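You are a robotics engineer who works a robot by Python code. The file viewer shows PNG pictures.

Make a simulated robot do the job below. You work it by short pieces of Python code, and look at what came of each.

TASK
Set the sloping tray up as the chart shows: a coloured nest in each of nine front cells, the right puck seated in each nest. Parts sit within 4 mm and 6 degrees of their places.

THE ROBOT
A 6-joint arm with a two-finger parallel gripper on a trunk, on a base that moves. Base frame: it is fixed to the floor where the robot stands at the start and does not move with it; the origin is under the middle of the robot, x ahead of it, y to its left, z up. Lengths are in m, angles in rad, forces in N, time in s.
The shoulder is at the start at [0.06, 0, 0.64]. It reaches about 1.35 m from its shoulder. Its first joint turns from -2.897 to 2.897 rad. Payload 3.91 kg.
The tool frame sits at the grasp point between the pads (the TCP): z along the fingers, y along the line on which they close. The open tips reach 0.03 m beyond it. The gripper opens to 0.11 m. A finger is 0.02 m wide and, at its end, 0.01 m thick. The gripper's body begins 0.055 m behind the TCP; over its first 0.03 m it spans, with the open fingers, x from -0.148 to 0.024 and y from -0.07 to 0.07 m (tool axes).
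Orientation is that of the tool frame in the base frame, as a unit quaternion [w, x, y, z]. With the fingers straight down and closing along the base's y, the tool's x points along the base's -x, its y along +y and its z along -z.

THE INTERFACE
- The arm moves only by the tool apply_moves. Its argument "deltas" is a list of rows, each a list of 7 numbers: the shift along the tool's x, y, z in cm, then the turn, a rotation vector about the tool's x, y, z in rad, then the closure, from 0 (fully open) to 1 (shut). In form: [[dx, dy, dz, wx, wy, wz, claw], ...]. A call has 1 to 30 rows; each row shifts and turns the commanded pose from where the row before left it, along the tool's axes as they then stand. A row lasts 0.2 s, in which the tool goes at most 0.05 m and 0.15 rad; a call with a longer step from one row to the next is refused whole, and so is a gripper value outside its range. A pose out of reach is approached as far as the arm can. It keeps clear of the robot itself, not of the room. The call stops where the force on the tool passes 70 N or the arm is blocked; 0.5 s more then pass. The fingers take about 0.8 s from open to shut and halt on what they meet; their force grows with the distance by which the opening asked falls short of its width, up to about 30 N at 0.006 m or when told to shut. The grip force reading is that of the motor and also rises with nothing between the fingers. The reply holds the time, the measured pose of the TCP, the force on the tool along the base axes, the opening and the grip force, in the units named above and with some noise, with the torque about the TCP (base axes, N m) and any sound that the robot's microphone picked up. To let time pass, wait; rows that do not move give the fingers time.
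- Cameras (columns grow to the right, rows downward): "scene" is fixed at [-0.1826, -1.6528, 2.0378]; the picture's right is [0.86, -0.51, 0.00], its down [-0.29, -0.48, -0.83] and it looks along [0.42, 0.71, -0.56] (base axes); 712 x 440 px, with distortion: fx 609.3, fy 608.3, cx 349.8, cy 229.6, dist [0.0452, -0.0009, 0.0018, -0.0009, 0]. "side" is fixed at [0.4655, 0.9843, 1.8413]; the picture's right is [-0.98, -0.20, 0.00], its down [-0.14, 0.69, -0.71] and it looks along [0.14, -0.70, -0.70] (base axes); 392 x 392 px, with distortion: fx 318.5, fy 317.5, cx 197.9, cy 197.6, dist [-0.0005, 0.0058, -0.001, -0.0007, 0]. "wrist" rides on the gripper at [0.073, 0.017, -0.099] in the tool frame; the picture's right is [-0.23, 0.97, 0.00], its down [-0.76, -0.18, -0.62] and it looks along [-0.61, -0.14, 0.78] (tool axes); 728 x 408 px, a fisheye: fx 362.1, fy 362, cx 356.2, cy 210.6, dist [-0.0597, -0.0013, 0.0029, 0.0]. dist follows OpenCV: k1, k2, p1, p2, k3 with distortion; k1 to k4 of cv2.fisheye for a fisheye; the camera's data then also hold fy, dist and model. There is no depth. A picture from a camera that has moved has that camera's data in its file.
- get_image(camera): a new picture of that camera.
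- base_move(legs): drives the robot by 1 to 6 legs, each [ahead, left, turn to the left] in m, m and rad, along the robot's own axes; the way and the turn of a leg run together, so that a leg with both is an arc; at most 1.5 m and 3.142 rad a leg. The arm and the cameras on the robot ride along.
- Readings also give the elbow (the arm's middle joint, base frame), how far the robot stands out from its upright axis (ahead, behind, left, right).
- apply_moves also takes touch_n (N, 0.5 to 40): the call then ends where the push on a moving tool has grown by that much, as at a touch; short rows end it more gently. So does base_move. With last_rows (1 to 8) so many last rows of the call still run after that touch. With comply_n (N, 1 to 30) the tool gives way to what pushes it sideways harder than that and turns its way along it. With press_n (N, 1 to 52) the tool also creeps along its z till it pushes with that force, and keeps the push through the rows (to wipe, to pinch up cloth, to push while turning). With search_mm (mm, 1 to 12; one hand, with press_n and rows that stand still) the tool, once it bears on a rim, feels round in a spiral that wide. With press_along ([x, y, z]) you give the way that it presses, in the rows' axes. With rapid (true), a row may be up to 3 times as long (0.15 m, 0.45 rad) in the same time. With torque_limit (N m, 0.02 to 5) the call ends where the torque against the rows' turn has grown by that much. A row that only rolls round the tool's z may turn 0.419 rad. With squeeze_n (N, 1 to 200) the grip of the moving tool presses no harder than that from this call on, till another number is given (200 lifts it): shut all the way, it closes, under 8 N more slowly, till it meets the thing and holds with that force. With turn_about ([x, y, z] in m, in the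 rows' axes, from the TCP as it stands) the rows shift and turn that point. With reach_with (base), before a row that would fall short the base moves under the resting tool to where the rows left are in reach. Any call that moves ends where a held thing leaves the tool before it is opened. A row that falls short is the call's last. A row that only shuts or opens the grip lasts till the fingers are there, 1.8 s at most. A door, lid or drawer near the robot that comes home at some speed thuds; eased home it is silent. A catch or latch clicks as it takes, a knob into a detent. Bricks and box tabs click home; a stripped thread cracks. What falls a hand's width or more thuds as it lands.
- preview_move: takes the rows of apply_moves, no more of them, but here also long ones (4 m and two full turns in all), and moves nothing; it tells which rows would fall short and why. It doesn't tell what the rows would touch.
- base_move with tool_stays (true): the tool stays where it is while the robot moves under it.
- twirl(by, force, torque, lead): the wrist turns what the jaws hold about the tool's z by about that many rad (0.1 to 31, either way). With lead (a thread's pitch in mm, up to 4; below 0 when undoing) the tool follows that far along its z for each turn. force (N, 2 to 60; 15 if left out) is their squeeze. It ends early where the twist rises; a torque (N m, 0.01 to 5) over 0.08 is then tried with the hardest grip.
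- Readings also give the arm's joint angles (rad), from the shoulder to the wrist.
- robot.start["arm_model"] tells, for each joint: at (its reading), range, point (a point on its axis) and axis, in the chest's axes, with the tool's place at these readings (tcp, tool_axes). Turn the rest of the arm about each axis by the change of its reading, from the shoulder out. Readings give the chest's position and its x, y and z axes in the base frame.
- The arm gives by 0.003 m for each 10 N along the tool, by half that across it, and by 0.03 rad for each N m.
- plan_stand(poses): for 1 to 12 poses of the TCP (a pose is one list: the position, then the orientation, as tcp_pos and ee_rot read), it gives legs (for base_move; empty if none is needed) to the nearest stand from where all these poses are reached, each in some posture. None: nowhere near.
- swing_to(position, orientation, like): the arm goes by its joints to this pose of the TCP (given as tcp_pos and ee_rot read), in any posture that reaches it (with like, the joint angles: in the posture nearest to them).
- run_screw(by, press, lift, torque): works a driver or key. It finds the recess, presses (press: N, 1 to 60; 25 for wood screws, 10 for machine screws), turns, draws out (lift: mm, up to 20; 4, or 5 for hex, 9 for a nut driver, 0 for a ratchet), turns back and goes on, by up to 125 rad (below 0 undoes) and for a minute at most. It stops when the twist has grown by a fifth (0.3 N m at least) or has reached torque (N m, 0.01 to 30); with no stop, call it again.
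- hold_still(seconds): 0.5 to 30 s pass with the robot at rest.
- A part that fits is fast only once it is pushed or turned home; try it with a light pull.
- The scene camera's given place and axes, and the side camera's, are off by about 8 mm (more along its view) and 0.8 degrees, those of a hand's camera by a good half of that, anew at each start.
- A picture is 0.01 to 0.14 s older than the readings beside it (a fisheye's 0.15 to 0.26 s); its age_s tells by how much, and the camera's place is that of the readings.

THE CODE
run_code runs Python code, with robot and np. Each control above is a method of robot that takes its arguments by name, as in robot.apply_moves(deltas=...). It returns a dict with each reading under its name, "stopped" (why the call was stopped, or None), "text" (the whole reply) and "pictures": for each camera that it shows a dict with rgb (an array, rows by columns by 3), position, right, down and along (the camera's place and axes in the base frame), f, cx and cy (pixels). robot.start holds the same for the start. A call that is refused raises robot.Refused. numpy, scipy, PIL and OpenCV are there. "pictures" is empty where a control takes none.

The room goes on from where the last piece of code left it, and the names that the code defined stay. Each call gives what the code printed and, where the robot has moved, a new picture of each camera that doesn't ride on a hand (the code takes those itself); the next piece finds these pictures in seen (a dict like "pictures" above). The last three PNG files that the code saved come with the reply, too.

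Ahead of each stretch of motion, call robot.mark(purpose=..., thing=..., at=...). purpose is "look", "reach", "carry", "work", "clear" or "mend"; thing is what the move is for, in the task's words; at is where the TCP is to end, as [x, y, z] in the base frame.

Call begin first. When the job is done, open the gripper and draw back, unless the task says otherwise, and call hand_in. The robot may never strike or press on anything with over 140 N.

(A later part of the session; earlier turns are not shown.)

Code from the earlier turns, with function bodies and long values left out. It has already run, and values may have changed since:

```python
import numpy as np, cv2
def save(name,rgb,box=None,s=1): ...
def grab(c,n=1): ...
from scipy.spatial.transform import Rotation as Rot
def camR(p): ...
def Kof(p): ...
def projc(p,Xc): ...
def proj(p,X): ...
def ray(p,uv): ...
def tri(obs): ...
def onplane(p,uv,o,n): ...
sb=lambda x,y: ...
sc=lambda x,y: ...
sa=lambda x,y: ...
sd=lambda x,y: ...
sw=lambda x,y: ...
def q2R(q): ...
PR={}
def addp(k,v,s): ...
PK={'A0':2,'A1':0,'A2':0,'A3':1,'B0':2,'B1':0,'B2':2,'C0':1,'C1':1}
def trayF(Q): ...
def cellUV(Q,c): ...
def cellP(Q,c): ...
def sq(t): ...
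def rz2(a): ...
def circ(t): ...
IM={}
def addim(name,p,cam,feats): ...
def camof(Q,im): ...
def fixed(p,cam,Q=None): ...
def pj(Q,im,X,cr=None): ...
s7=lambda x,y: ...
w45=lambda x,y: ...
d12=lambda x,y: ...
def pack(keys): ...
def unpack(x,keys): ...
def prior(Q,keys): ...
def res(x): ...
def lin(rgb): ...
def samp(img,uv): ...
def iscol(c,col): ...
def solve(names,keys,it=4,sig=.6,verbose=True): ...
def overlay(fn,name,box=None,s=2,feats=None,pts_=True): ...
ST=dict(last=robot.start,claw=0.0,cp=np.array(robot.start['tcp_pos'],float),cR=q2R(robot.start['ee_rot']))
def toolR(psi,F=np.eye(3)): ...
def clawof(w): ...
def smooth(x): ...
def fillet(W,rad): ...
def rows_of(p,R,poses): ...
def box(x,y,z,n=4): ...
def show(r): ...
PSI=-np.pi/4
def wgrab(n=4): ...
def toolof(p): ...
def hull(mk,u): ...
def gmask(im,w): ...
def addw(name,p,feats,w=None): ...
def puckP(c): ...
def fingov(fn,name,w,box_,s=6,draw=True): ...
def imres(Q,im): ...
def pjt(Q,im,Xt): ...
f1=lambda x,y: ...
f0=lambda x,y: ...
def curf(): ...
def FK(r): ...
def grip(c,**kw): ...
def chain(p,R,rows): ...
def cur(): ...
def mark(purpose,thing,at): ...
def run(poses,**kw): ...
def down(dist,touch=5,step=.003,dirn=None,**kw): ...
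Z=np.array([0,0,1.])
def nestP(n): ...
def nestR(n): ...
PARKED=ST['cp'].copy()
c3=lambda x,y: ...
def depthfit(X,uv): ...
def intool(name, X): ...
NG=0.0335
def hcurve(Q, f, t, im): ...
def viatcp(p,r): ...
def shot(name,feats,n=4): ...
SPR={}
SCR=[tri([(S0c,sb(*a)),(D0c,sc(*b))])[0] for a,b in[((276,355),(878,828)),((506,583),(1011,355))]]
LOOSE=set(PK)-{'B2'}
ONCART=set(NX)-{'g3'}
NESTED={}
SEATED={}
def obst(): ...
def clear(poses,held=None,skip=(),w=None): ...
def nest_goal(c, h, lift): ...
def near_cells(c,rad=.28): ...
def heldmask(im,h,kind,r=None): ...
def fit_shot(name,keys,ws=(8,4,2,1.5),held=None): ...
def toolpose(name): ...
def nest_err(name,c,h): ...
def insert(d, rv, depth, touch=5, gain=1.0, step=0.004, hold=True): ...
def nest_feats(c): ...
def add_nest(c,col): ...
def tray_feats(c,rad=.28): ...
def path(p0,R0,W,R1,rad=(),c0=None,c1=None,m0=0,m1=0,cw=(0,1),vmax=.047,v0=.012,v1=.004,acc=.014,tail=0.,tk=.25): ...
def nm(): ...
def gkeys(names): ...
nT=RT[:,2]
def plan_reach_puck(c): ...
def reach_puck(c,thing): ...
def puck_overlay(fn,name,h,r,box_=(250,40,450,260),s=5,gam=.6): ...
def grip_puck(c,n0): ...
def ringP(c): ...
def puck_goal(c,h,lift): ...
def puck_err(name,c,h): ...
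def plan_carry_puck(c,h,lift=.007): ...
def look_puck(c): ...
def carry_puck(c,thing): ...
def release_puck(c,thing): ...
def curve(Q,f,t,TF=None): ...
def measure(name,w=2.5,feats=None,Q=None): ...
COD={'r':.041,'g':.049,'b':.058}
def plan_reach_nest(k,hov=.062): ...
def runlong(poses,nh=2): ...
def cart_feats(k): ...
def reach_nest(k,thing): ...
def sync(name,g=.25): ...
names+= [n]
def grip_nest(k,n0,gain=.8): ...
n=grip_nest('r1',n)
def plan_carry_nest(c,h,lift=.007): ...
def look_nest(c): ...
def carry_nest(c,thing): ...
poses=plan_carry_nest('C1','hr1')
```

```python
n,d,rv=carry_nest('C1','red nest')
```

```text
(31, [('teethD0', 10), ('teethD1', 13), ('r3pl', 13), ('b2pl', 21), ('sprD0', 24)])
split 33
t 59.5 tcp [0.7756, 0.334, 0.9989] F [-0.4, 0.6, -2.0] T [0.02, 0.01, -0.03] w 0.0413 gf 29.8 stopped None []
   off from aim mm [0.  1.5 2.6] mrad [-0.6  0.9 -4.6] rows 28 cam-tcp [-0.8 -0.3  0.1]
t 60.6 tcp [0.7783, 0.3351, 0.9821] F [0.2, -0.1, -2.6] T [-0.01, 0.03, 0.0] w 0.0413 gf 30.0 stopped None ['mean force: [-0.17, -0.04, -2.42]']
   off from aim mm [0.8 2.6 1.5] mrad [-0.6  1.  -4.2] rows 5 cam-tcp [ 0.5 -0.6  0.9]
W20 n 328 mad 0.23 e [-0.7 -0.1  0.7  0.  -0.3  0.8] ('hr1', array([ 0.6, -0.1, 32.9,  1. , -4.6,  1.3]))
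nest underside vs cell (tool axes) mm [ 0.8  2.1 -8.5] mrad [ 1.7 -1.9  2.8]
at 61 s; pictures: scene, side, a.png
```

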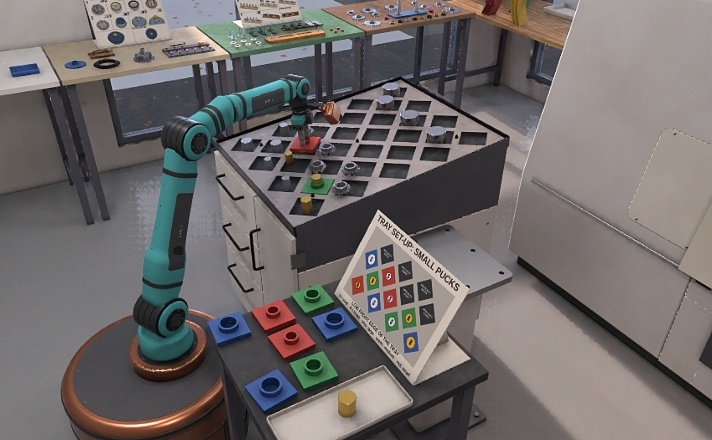

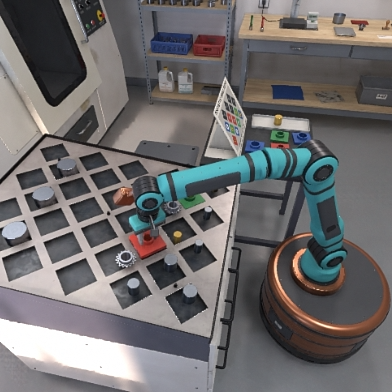

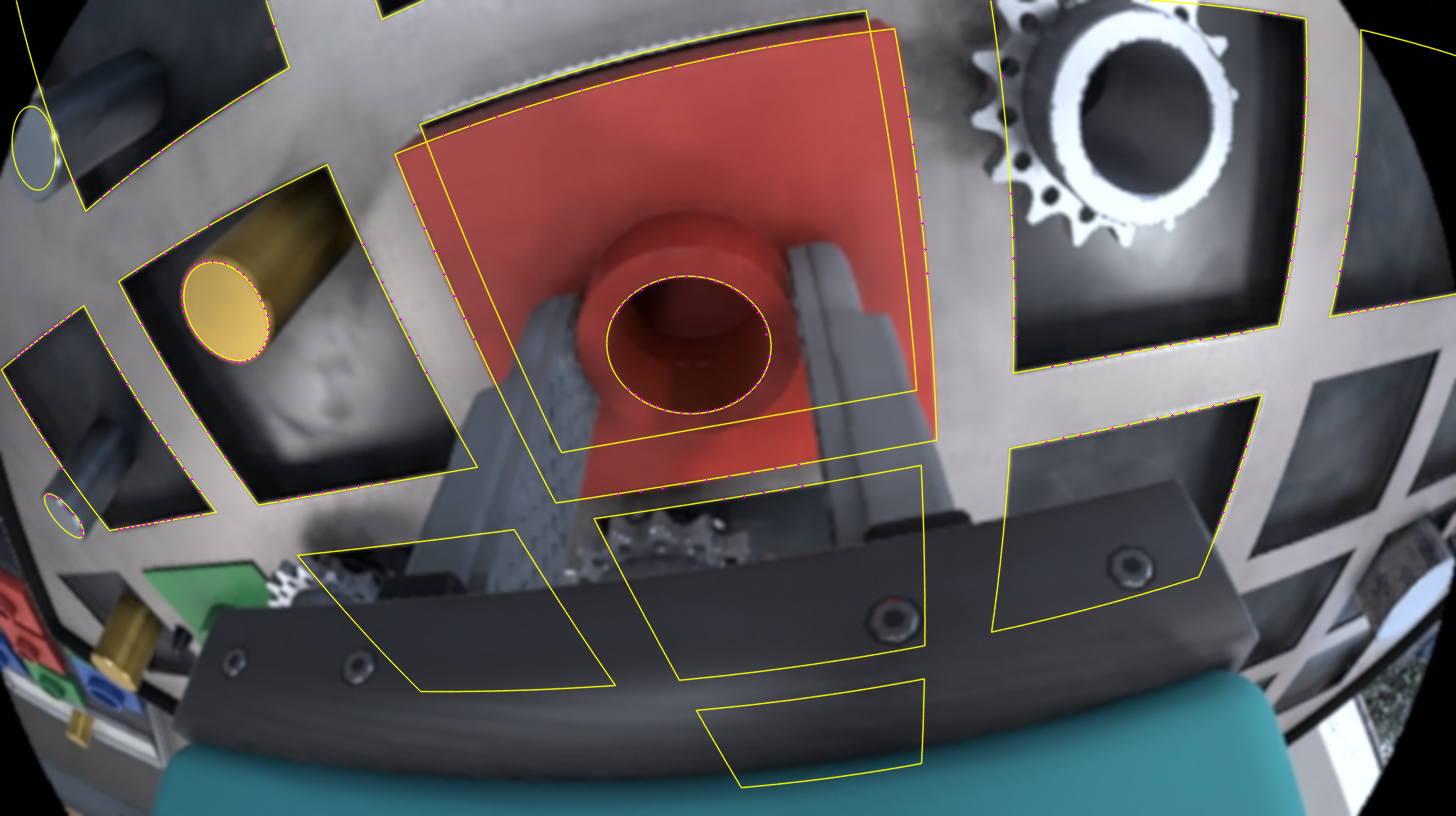

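```python
def insert(d,rv,depth,touch=5,gain=.8,step=.005):
    o,RT=trayF(PR); B=toolR(PSI,RT); dR=B@Rot.from_rotvec(-np.array(rv)).as_matrix()@B.T
    R1=dR@ST['cR']; lever=ST['cR'][:,2]*.048; z1=float(np.clip(-d[2]-.005,0,.003))
    p1=ST['cp']-B@np.r_[gain*d[:2],-z1]-(dR@lever-lever); dist=-d[2]-z1+depth; c=ST['claw']
    zs=np.r_[.002,np.linspace(.002,dist,int(np.ceil((dist-.002)/step))+1)[1:]]
    return run([(p1,R1,c)]+[(p1+B[:,2]*z,R1,c) for z in zs],touch_n=touch)
def release_nest(c,thing):
    h,col=ST['held']; mark('clear',thing,ST['cp']+nT*.06); grip(clawof(COD[col]+.017)); add_nest(c,col)
    n=nm(); shot(n,tray_feats(c)); tz=PR['tz'].copy(); fit_shot(n,['n'+c,'tz'],ws=(6,3,1.5)); PR['tz']=tz; sync(n); overlay('a.png',n,None,2); return n
def seat_nest(c,thing,d,rv,gain=.8):
    insert(d,rv*[0,0,1],.017,gain=gain); n,d,rv=look_nest(c)
    if d[2]>.0118: return release_nest(c,thing),d,rv
    print('NOT HOME'); return n,d,rv
n,d,rv=seat_nest('C1','red nest',d,rv,.85)
```

```text
t 62.8 tcp [0.7805, 0.332, 0.9627] F [-0.9, -0.2, -0.1] T [0.01, -0.06, 0.05] w 0.0413 gf 29.8 stopped stopped in row 7: the force on the tool changed by as much as was asked; the commanded pose now lies on the row's line, as far along as the tool got []
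   off from aim mm [1.4 1.2 1.6] mrad [ 1.  -1.1 -5.1] rows 7 cam-tcp [ 2.6 -0.3  2.4]
W21 n 302 mad 0.25 e [-1.2  0.9 -1.  -0.4  0.1 -0.3] ('hr1', array([ 0.7, -0.1, 32.9, -0.2, -1. ,  2.3]))
nest underside vs cell (tool axes) mm [ 0.6 -0.2 12.8] mrad [-1.9  1.6  3.8]
t 63.4 tcp [0.781, 0.3322, 0.9622] F [-0.7, -0.1, -1.3] T [0.0, 0.01, 0.01] w 0.0582 gf 0.1 stopped None ['mean force: [0.28, -0.19, 0.0]']
W22 n 305 mad 0.27 e [-0.   0.6  0.1 -1.3  0.8 -0.4] ('nC1', array([-0.6,  0.2, -4.9])) ('tz', array([2.]))
   sync mrad [-0.4 -0.3 -5.7]
at 63 s; pictures: scene, side, a.png
```

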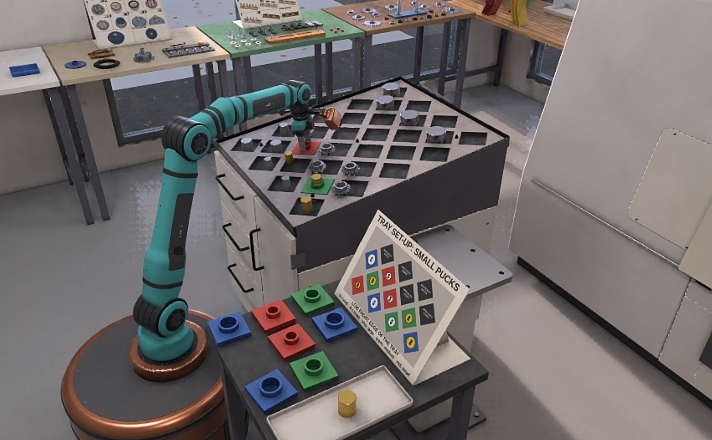

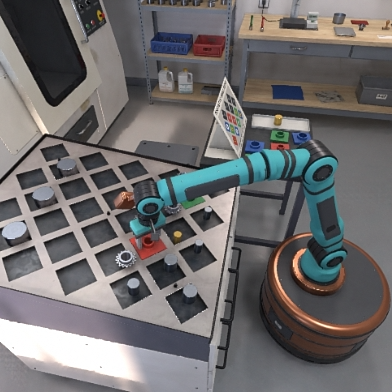

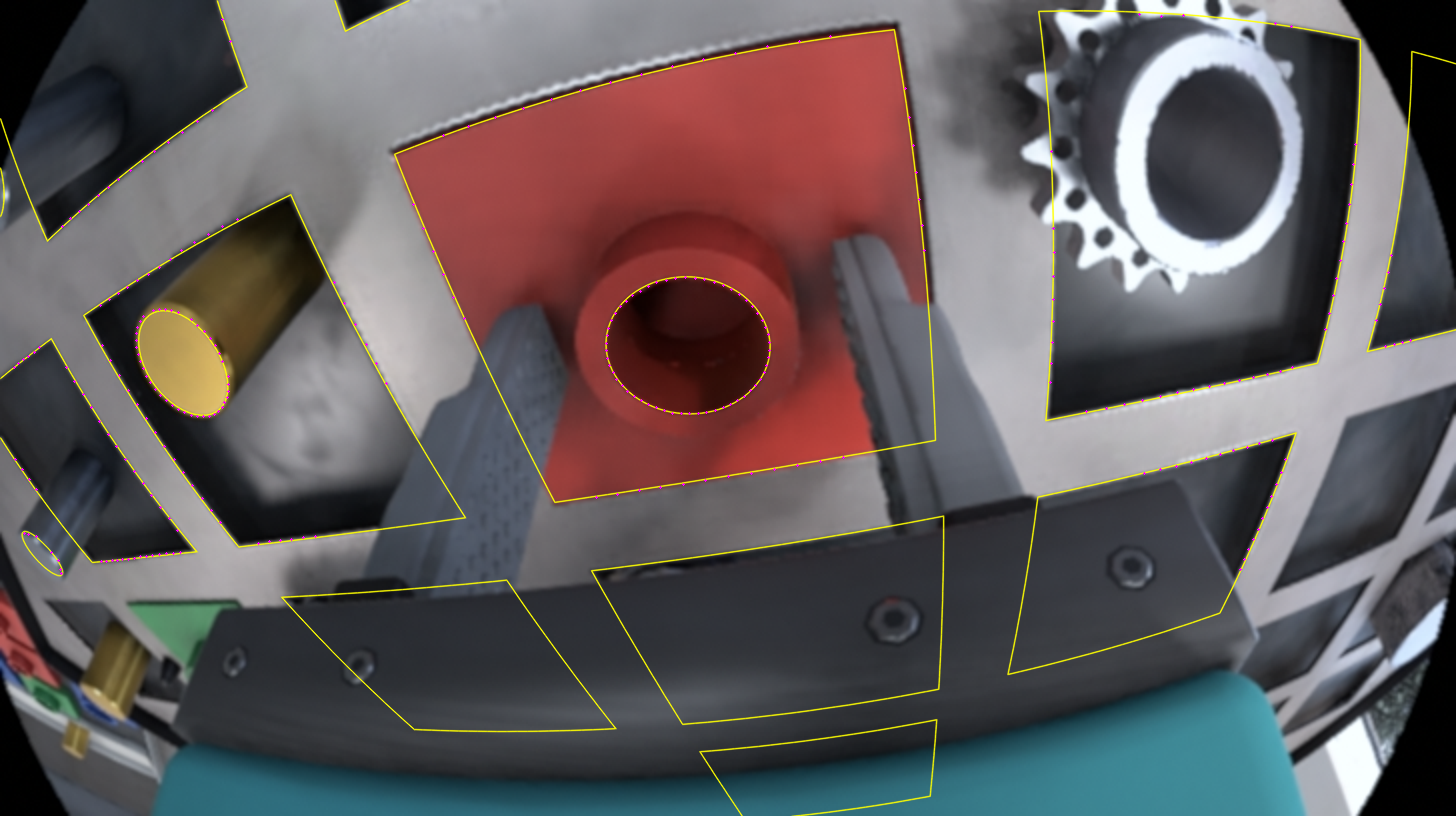

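```python
RADS=[.014,.01815,.0224]
for c in LOOSE: addp('p'+c,[PR['p'+c][0],PR['p'+c][1],.0347,RADS[PK[c]]],[.003,.003,.0003,.0002])
addp('pC1',PR['pC1'],[.003,.003,.001,.001])
names=['S0','D0','W0','W1','W4','W7','W8','W10','W12','W18','W20','W22']
for n_ in('W20','W22'): 
    fit_shot(n_,[],ws=(2.5,),held=('hr1','nest') if n_=='W20' else None)
sd_=solve(names,gkeys(names),3)
for k in ['W','tray','grid','tz']+['p'+c for c in sorted(LOOSE)]: print(k,PR[k],sd_[k])
o,RT=trayF(PR); nT=RT[:,2]; GD=.0135
n,X=reach_puck('A1','small steel puck')
```

```text
W20 n 333 mad 0.23 e [-1.1 -0.1  0.5  0.1 -0.2  0.8]
W22 n 318 mad 0.3 e [-0.3  0.6  0.1 -1.3  0.9 -0.4]
S0 1218 mad px 0.14; D0 1142 mad px 0.15; W0 484 mad px 0.14; W1 532 mad px 0.19; W4 170 mad px 0.23; W7 271 mad px 0.15; W8 260 mad px 0.12; W10 211 mad px 0.22; W12 234 mad px 0.21; W18 235 mad px 0.13; W20 333 mad px 0.2; W22 318 mad px 0.21; 
W [-0.0131 -0.0087 -0.0041  0.0052 -0.0013  0.0033] [0.0008 0.0009 0.0009 0.0002 0.0004 0.0006]
tray [ 0.6034  0.5153  0.9041 -0.0007  0.1229] [0.0007 0.0006 0.0007 0.0008 0.0008]
grid [0.1821 0.0712] [0.0002 0.0001]
tz [0.0019] [0.0002]
pA0 [-0.0037 -0.0238  0.0346  0.0222] [0.0007 0.0007 0.0003 0.0002]
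pA1 [ 0.0052 -0.0318  0.0346  0.0138] [0.0007 0.0008 0.0003 0.0002]
pA2 [ 0.0015 -0.017   0.0346  0.0138] [0.0004 0.0006 0.0002 0.0002]
pA3 [-0.0012 -0.0041  0.0351  0.0175] [0.0001 0.0002 0.0002 0.0001]
pB0 [-0.0071 -0.0283  0.0346  0.0222] [0.0007 0.0008 0.0003 0.0002]
pB1 [-0.0048  0.0442  0.0348  0.0136] [0.0002 0.0003 0.0002 0.0001]
pC0 [-0.0088 -0.0044  0.0347  0.018 ] [0.0006 0.0007 0.0003 0.0002]
(13, [('nC1', -1), ('pA1', 10), ('teethD0', 21), ('sprD0', 35), ('pB1', 39)])
t 66.4 tcp [0.6028, 0.2983, 0.954] F [0.2, -0.7, 0.4] T [0.0, -0.03, 0.02] w 0.0505 gf 0.1 stopped None []
   off from aim mm [ 0.2 -3.1  1.6] mrad [ 1.7  1.5 -1. ] rows 14 cam-tcp [1.1 0.2 2.1]
W23 n 220 mad 0.38 e [ 2.6  1.   2.3  0.6 -0.   1. ]
W23 n 201 mad 0.25 e [2.  0.8 1.1 0.5 0.3 1. ] ('pA1', array([  5.2, -31.5,  34.5,  13.9]))
puck top in tool mm [ 2.2  1.1 14.8] axis [-0.0041 -0.0012  1.    ]
at 66 s; pictures: scene, side, a.png
```

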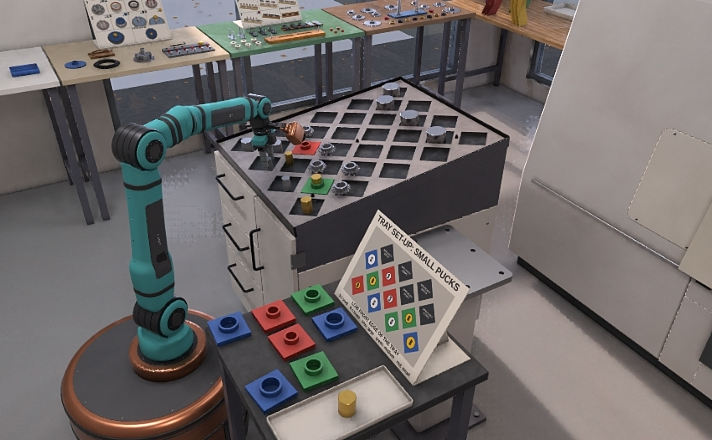

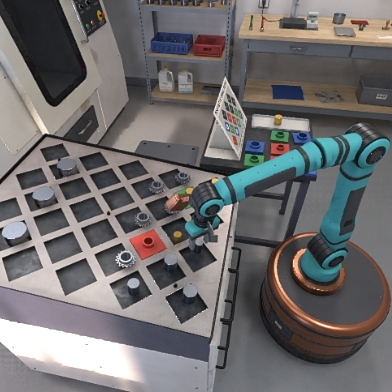

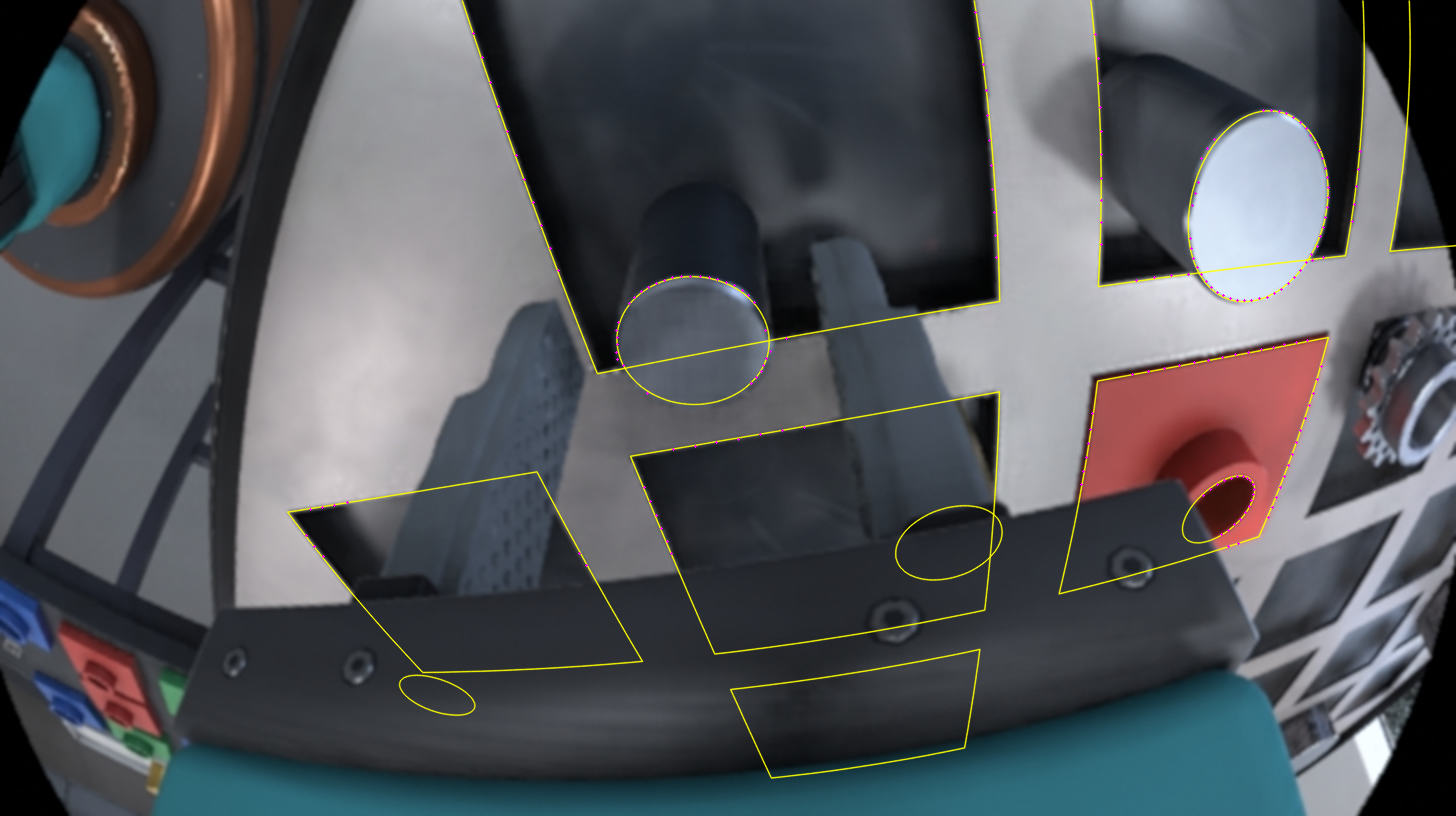

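```python
def obst():
    o,R=trayF(PR); n=R[:,2]; L=[]
    for c in LOOSE: L.append(('p'+c,puckP(c),n,[.014,.018,.0225][PK[c]]))
    for c,X in SPR.items(): L.append(('spr'+c,X,n,.024)); L.append(('teeth'+c,X-n*.012,n,.038))
    for X in SCR: L.append(('screw',X+n*.006,n,.007))
    for c in NESTED: L.append(('n'+c,cellP(PR,c)+n*.019,n,COD[NESTED[c]]/2))
    for c in SEATED: L.append(('s'+c,cellP(PR,c)+n*.04,n,SEATED[c]))
    for k in ONCART: L.append((k,nestP(k)+Z*.0175,Z,COD[k[0]]/2)); L.append((k+'pl',nestP(k),Z,.06))
    if PARKED is not None: L.append(('parked',PARKED-Z*.013,Z,.0225))
    return L
def grip_puck(c,n0):
    p,R=toolpose(n0); X=R.T@(puckP(c)-p); ax=R.T@-nT
    r=grip(1.0); LOOSE.discard(c); h='hp'+c; rad=RADS[PK[c]]; assert abs(r['gripper_width']-2*rad)<.002
    addp(h,[X[0],0,X[2],0,ax[0],0],[.0008,.00015,.0004,.001,.001,.001])
    n=nm(); shot(n,tray_feats(c)+[('hptop',h,rad)]); fit_shot(n,[h],ws=(5,3,1.5),held=(h,'puck',rad)); puck_overlay('c.png',n,h,rad); ST['held']=(h,rad); sync(n); return n
n1=grip_puck('A1',n)
n,d,rv=carry_puck('C1','small steel puck')
```

```text
t 67.2 tcp [0.6033, 0.2985, 0.9544] F [-1.7, -0.4, 0.8] T [-0.05, 0.09, 0.0] w 0.0283 gf 30.1 stopped None ['mean force: [-0.38, 0.17, 0.46]']
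W24 n 189 mad 0.26 e [ 3.  -0.3  0.6  0.1 -0.6 -0. ] ('hpA1', array([ 2.2, -0.1, 14.7, -0. , -4. , -0. ]))
   sync mrad [1.1 4.6 0.4]
(14, [('pB1', 31), ('teethD0', 50), ('teethD1', 52), ('pB0', 54), ('sprD0', 57)])
t 70.5 tcp [0.7743, 0.3338, 1.013] F [-0.1, 0.1, -2.4] T [-0.06, 0.01, 0.02] w 0.0283 gf 30.5 stopped None ['mean force: [-0.01, -0.13, -2.63]']
   off from aim mm [ 0.2  2.2 -1.6] mrad [-3.3  0.1 -0.7] rows 16 cam-tcp [ 1.3 -0.6  0.1]
W25 n 339 mad 0.24 e [ 0.5 -0.2  0.9  0.1  0.1  1.8] ('hpA1', array([ 2.3, -0. , 14.3, -0. , -4.2,  0. ]))
W25 n 329 mad 0.21 e [ 0.6 -0.2  0.9  0.1  0.   1.7] ('hpA1', array([ 2.2, -0. , 14.5, -0. , -4.2,  0. ])) ('nC1', array([-0.7, -0.1, -2.3]))
puck foot vs bore (tool axes) mm [ 2.   1.7 -7.3] mrad [ 1.3 -2.4 -0.9]
at 71 s; pictures: scene, side, c.png, b.png
```

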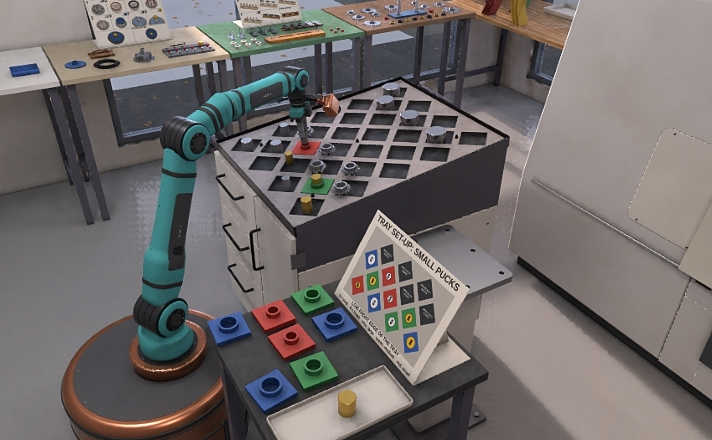

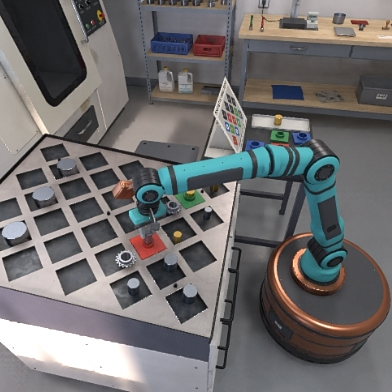

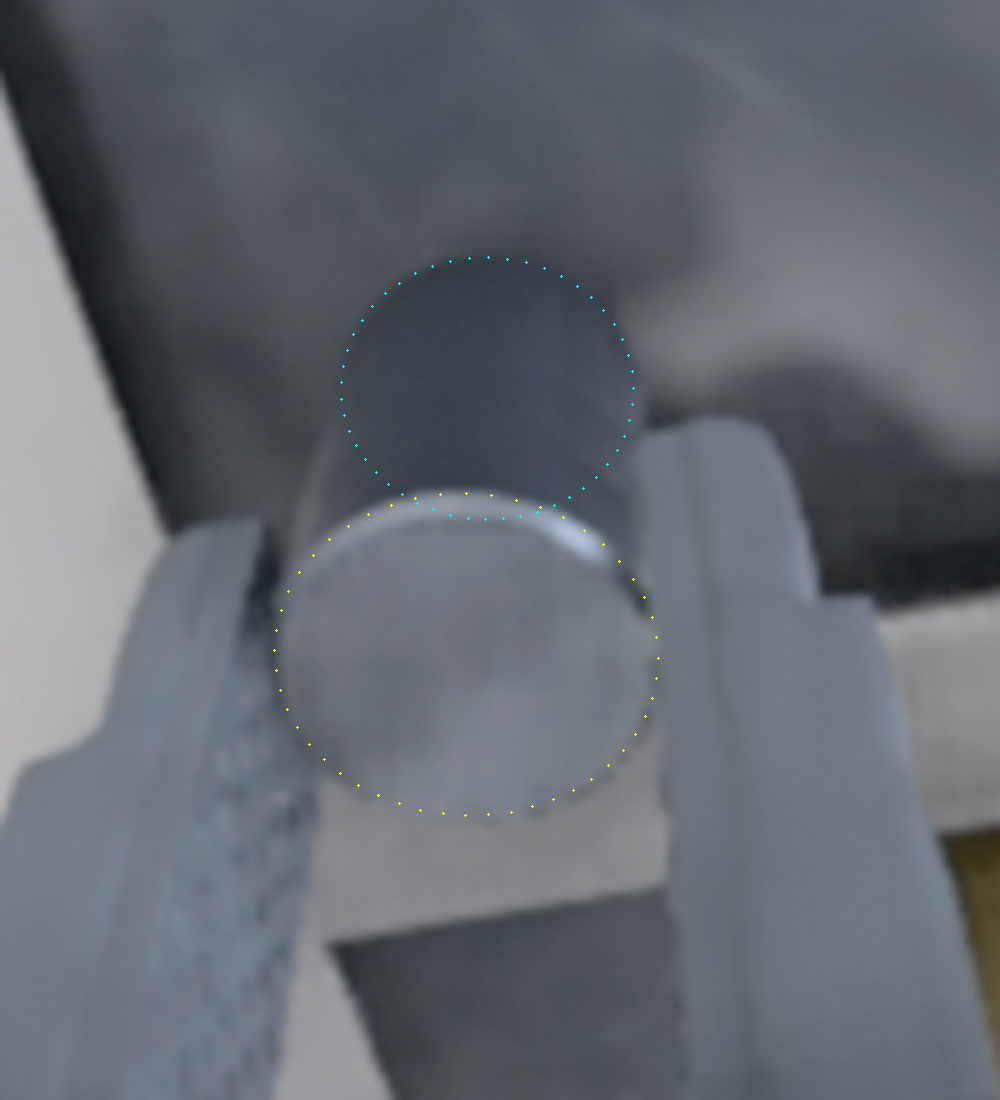

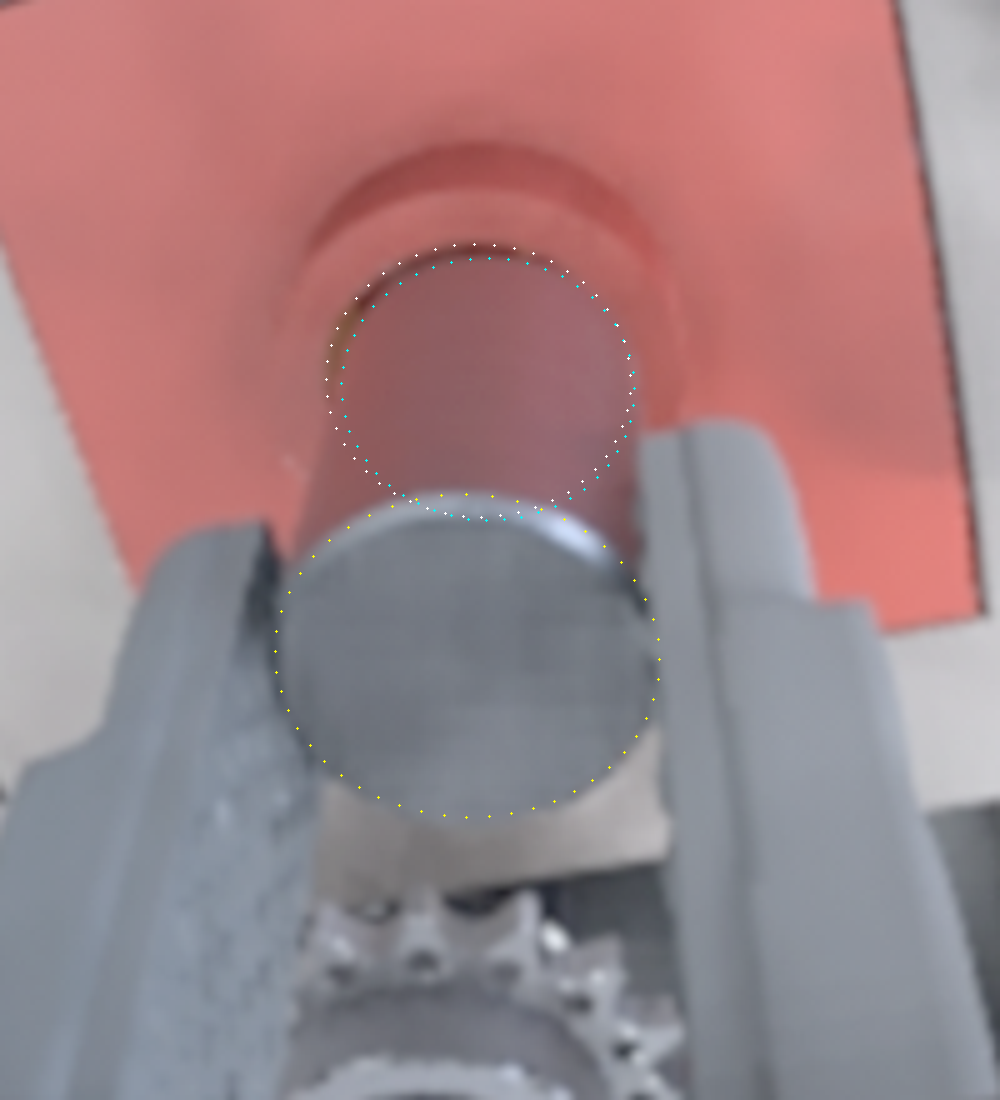

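```python
def release_puck(c,thing):
    h,rad=ST['held']; mark('clear',thing,ST['cp']+nT*.06); r=grip(clawof(2*rad+.018)); SEATED[c]=rad
    key='s'+c; addp(key,[0,0,.04,rad],[.002,.002,.003,.0002])
    n=nm(); shot(n,tray_feats(c)+[('stop',c)]); fit_shot(n,[key,'n'+c],ws=(5,3,1.5)); sync(n); overlay('a.png',n,None,2); return n
def seat_puck(c,thing,d,gain=.8):
    insert(d,np.zeros(3),.030,touch=6,gain=gain); n,d,rv=look_puck(c)
    if d[2]>.0248: return release_puck(c,thing),d,rv
    print('NOT HOME'); return n,d,rv
n,d,rv=seat_puck('C1','small steel puck',d)
```

```text
t 73.2 tcp [0.7779, 0.3313, 0.9814] F [-0.2, 0.3, -0.5] T [0.01, 0.08, 0.02] w 0.0283 gf 30.0 stopped stopped in row 9: the force on the tool changed by as much as was asked; the commanded pose now lies on the row's line, as far along as the tool got []
   off from aim mm [-0.2  1.8 -1.7] mrad [-4.3  1.7 -1.9] rows 9 cam-tcp [-0.3  0.8  0.2]
W26 n 323 mad 0.32 e [ 0.8 -0.2  2.2  0.1 -0.4 -0.4] ('hpA1', array([ 2.4,  0. , 13.8,  0.1, -4.5,  0. ]))
W26 n 315 mad 0.22 e [ 0.8 -0.1  1.9  0.2 -0.5 -0.4] ('hpA1', array([ 2.4,  0. , 13.8,  0.1, -4.5,  0. ])) ('nC1', array([-0.4, -0.4, -1.8]))
puck foot vs bore (tool axes) mm [ 0.1 -0.  26.1] mrad [ 4.5 -2.2 -0.5]
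t 73.8 tcp [0.7789, 0.3305, 0.9801] F [-0.2, -0.5, 0.2] T [0.01, 0.01, 0.0] w 0.0463 gf 0.0 stopped None ['mean force: [-0.22, 0.18, -0.49]']
W27 n 334 mad 0.2 e [ 0.2 -0.9 -1.2 -0.   0.6  0.9] ('sC1', array([-0.7,  0.5, 42.1, 14.1])) ('nC1', array([-0.5, -0.4, -1.6]))
   sync mrad [ 1.6 -0.9 -0.1]
at 74 s; pictures: scene, side, b.png, a.png
```

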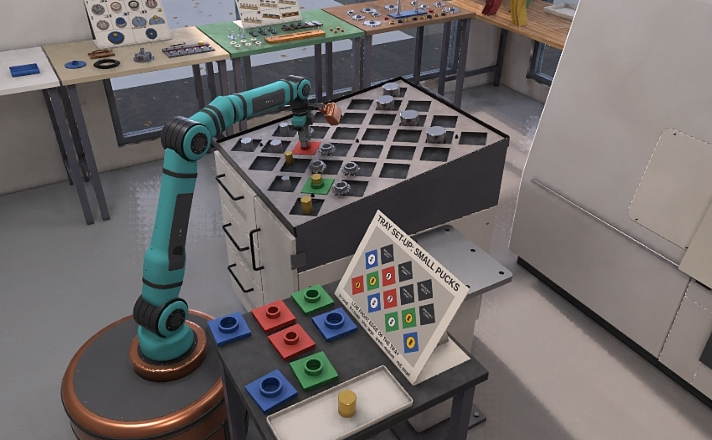

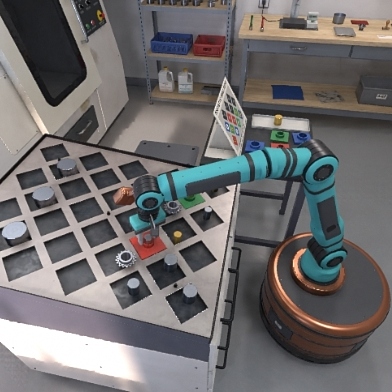

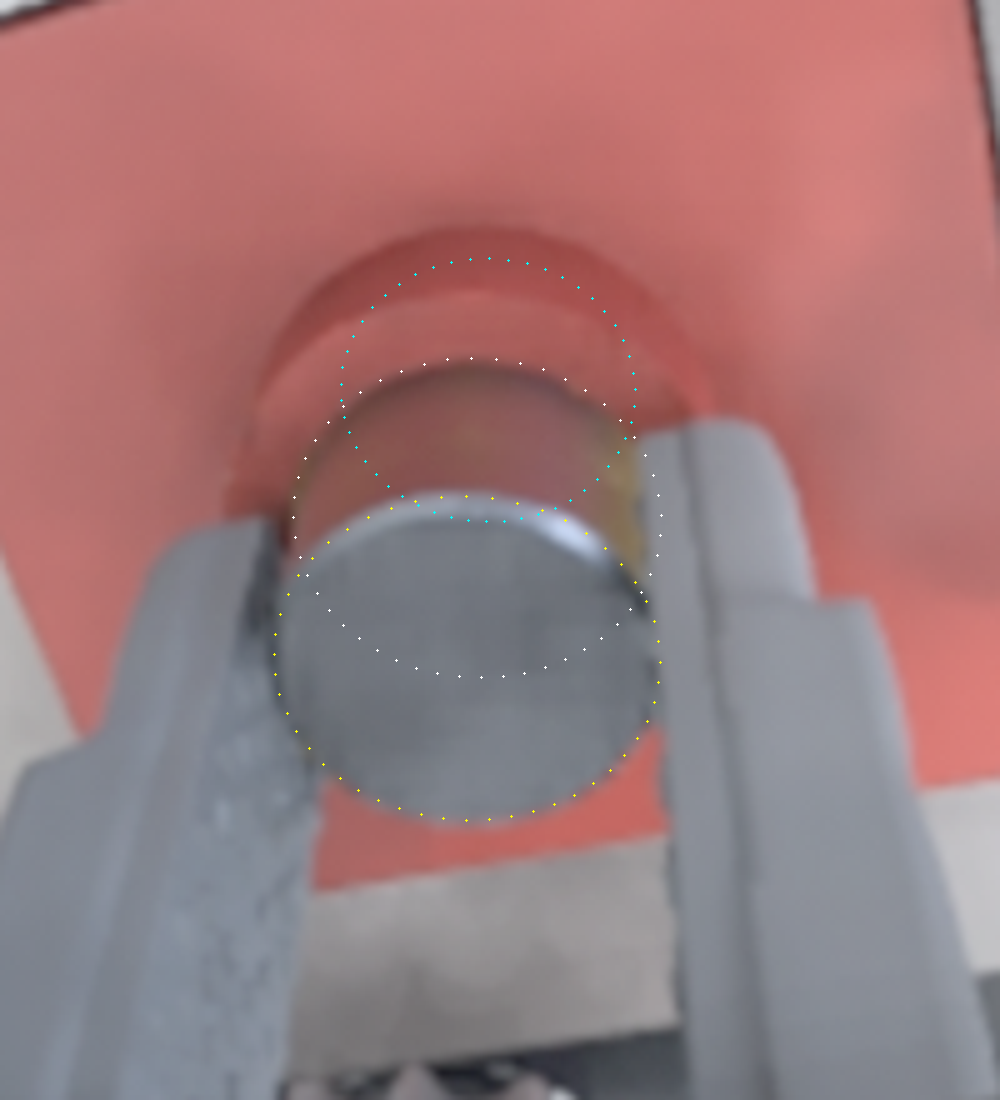

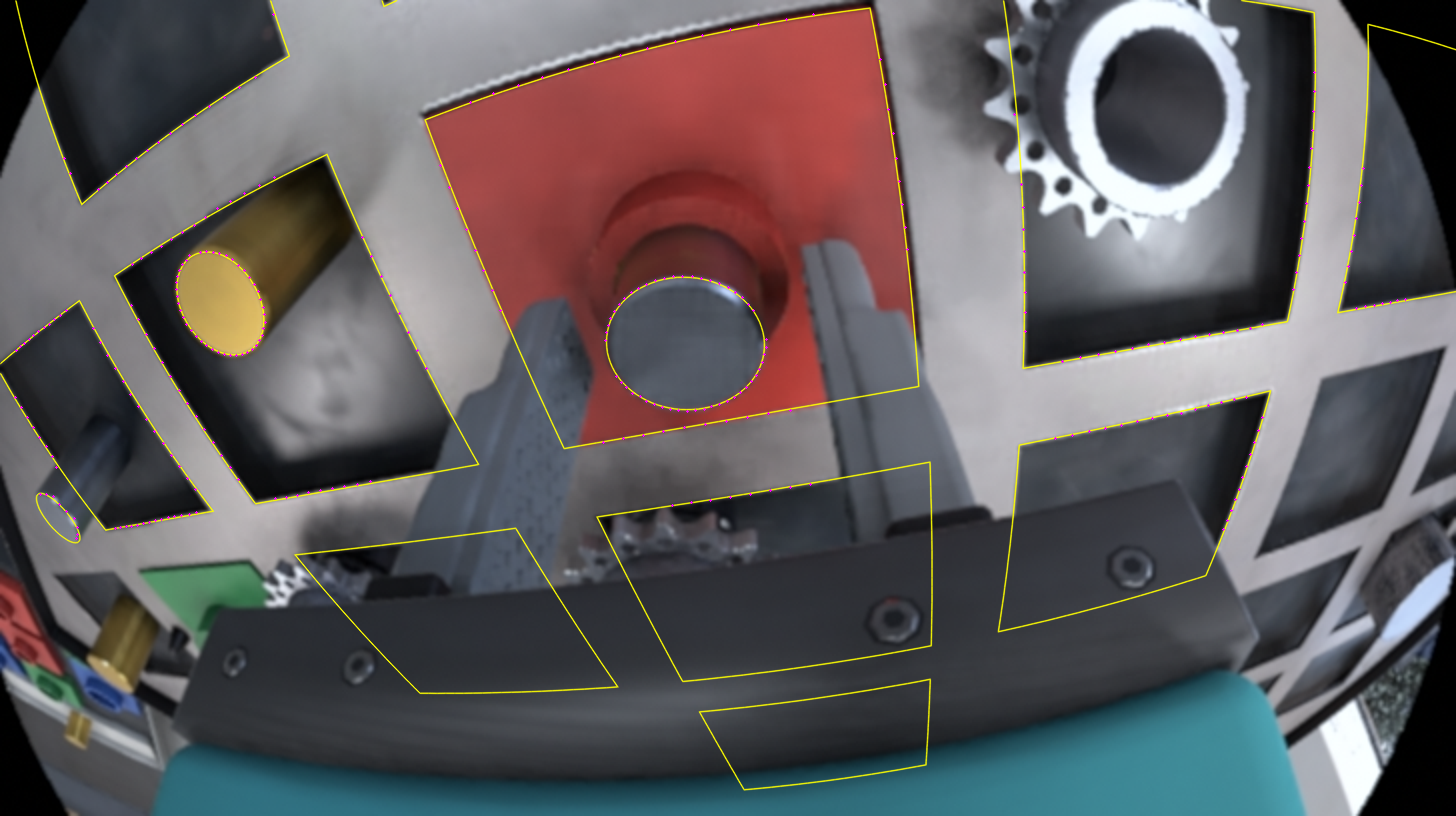

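```python
n=reach_nest('b3','blue nest')
```

```text
(27, [('nC1', 9), ('b3', 18), ('teethD0', 29), ('b3pl', 32), ('chart', 35)])
t 80.4 tcp [0.4487, -0.5064, 0.8773] F [0.3, 0.5, 0.2] T [-0.02, -0.01, -0.01] w 0.0803 gf 0.1 stopped None ['mean force: [0.15, -0.03, 0.14]']
   off from aim mm [ 0.4 -3.4 -0.4] mrad [ 3.9 -1.8  1.5] rows 29 cam-tcp [ 1.5 -0.5  1.7]
W28 n 226 mad 0.33 e [ 0.9  0.1 -1.6  0.3 -1.1 -0. ]
W28 n 223 mad 0.36 e [ 0.7 -0.  -0.3  0.1 -0.9 -0.1] ('b3', array([ 448.2, -502.8,  -24.6]))
nest in tool mm [ 3.3 -0.5 60.6] tool-aim [ 0.2 -3.4 -1.4] mrad [ 4.8 -1.7 -0.3]
at 80 s; pictures: scene, side, a.png
```

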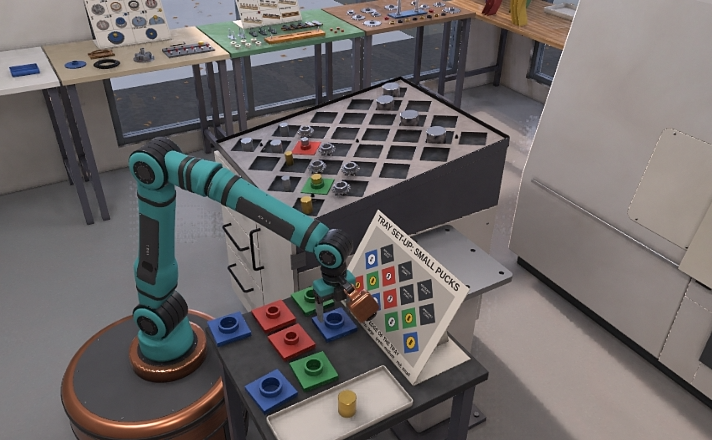

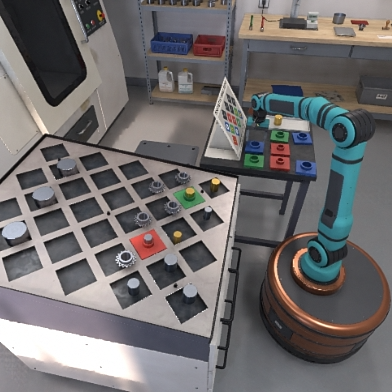

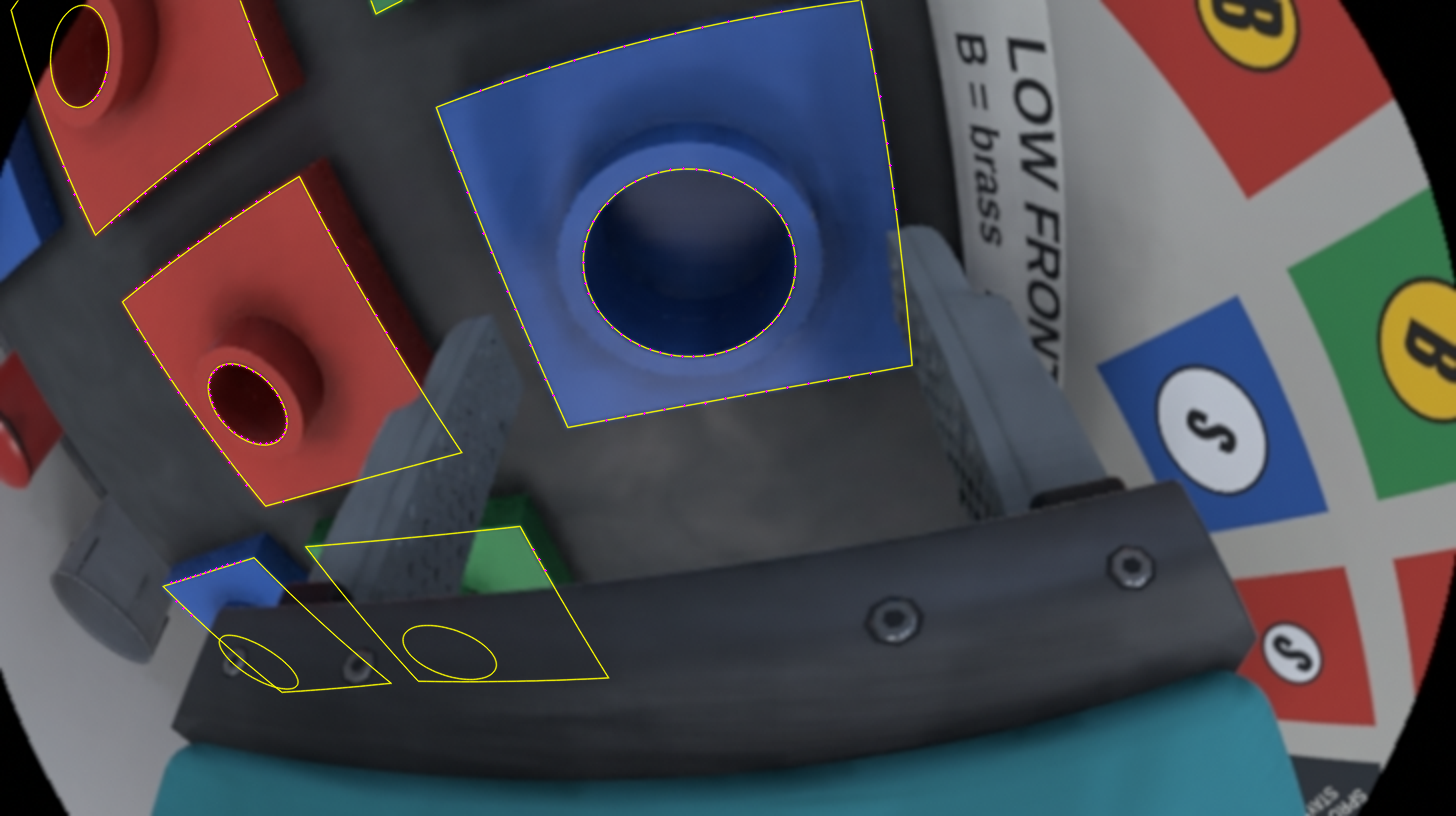

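```python
names+=[n]
for w in(2,1.5):
    measure(n,w); solve(names,gkeys(names),2,verbose=False)
for k in ['W','cart','nest','rin','b3','e'+n]: print(k,PR[k])
o,RT=trayF(PR); nT=RT[:,2]
n=grip_nest('b3',n)
assert abs(ST['last']['gripper_width']-.058)<.003
n,d,rv=carry_nest('A1','blue nest')
```

```text
W [-0.0131 -0.0086 -0.0041  0.0052 -0.0012  0.0033]
cart [0.8156]
nest [0.0487 0.0172]
rin [0.0152 0.0192 0.0232]
b3 [ 0.4483 -0.5029 -0.0258]
eW28 [-0.0001 -0.0012 -0.0003  0.     -0.0007  0.    ]
t 82.3 tcp [0.4483, -0.5024, 0.8524] F [-0.4, 0.7, 2.1] T [0.1, 0.04, 0.03] w 0.0573 gf 30.1 stopped None ['mean force: [0.01, 0.43, 0.3]']
   off from aim mm [0.  0.5 2.8] mrad [-1.9  2.4 -0. ] rows 5 cam-tcp [1.2 0.4 1.2]
W29 n 198 mad 0.14 e [ 0.  -1.3  0.2 -0.5 -0.4 -0.4] ('hb3', array([-0.4, -0.1, 35.4, -0.3,  2.3,  1.8]))
   sync mrad [-2.3  1.3  1.1]
(28, [('g2pl', 17), ('chart', 17), ('rim', 24), ('r3pl', 28), ('pB1', 31)])
t 89.1 tcp [0.5942, 0.336, 0.9599] F [0.1, 0.0, -2.1] T [-0.04, 0.01, 0.04] w 0.0573 gf 30.1 stopped None ['mean force: [0.2, -0.39, -2.32]']
   off from aim mm [-1.8  2.4 -0.9] mrad [-2.4  2.1 -3. ] rows 30 cam-tcp [0.5 1.2 1.2]
W30 n 230 mad 0.34 e [ 2.   0.7  2.1  1.3  0.7 -0.5] ('hb3', array([-0.5, -0.1, 35.6, -1.8,  2.3,  0.3]))
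nest underside vs cell (tool axes) mm [ 3.   2.4 -4.6] mrad [ 2.1  1.4 -1.5]
at 89 s; pictures: scene, side, a.png
```

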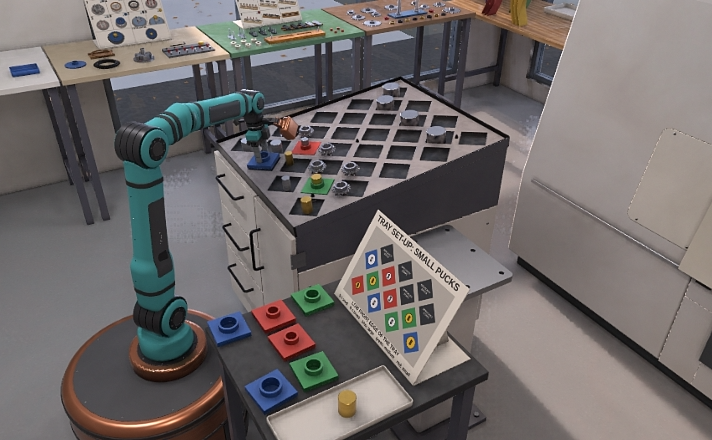

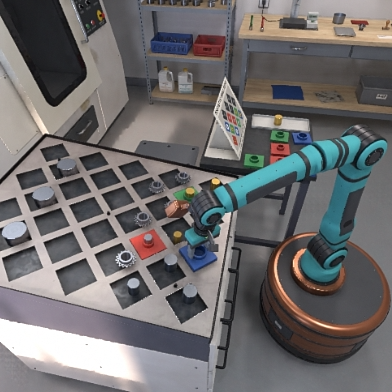

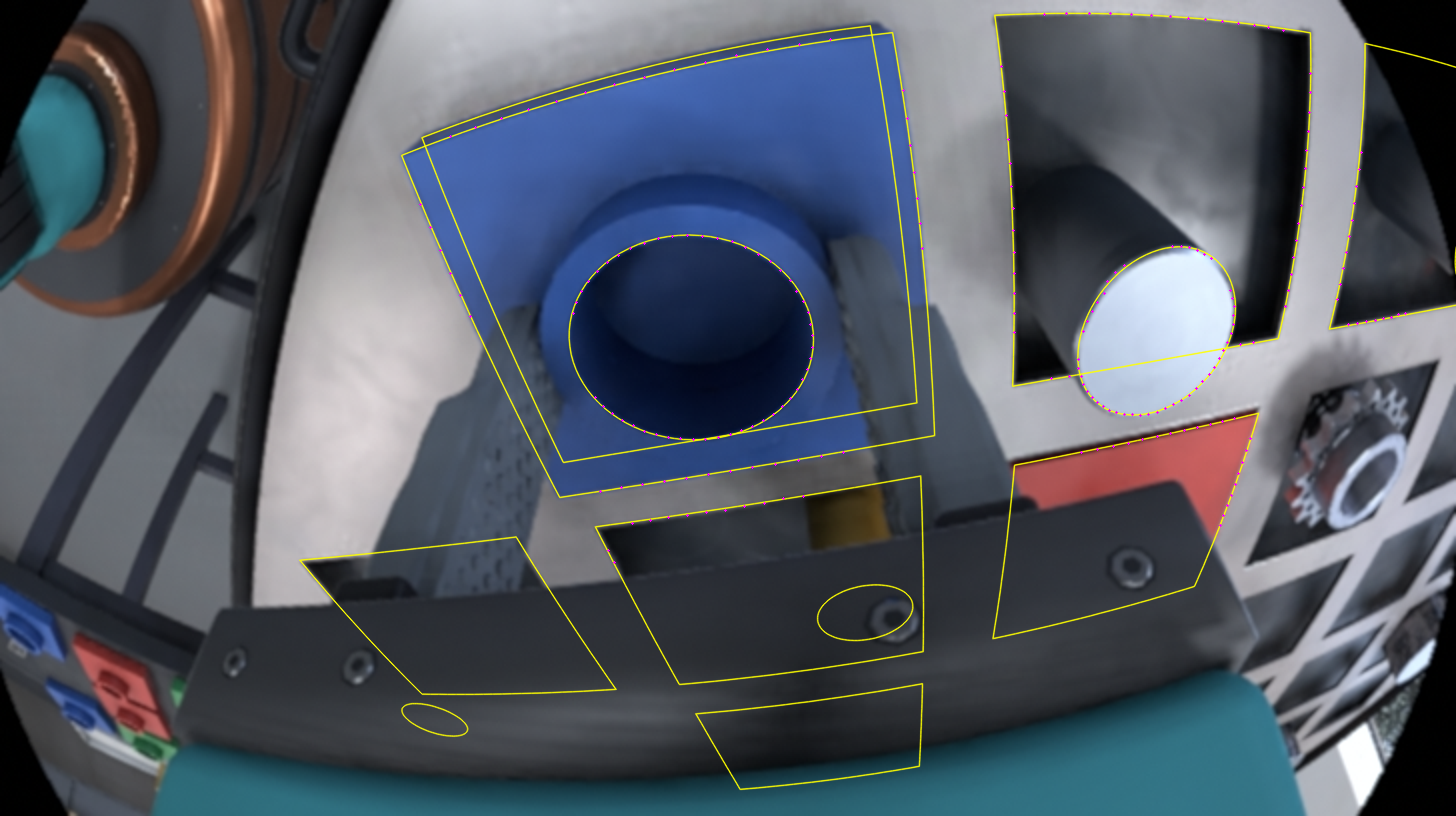

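```python
def look_refit(n,c,kind):
    h=ST['held'][0]; ex=[f[0][0]+f[1] for f in IM[n]['feats'] if f[0]=='ptop' and any(o_[0]==f for o_ in IM[n]['obs'])]
    for k in ex: addp(k,PR[k],[.0008,.0008,.0003,.0002])
    fit_shot(n,[h]+ex,ws=(2,1.5),held=(h,'nest') if kind=='nest' else (h,'puck',ST['held'][1]))
    return nest_err(n,c,h) if kind=='nest' else puck_err(n,c,h)
d,rv=look_refit(n,'A1','nest')
n,d,rv=seat_nest('A1','blue nest',d,rv,.8)
```

```text
W30 n 232 mad 0.25 e [ 1.7 -0.6  2.2  1.4  0.8 -1. ] ('hb3', array([-0.5, -0.1, 35.6, -1.9,  2.4,  0.4])) ('pB0', array([ -7. , -28.4,  34.4,  21.8]))
nest underside vs cell (tool axes) mm [ 2.9  2.5 -4.2] mrad [ 1.3  0.4 -1.5]
t 90.7 tcp [0.5966, 0.3328, 0.9524] F [0.3, -0.1, -2.8] T [-0.02, -0.05, 0.01] w 0.0573 gf 29.6 stopped stopped in row 6: the force on the tool changed by as much as was asked; the commanded pose now lies on the row's line, as far along as the tool got []
   off from aim mm [-0.6  2.3 -0.7] mrad [-2.2  2.7  0.7] rows 6 cam-tcp [-0.2 -0.   0. ]
W31 n 234 mad 0.33 e [ 0.6 -2.   0.5  0.6 -0.  -0.5] ('hb3', array([  -1.3,   -0.1,   35.2,   -3. , -115. ,    0.9]))
nest underside vs cell (tool axes) mm [-3.6 -0.4  1.7] mrad [  -0.1 -118.5   -0.8]
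NOT HOME
at 91 s; pictures: scene, side, a.png
```

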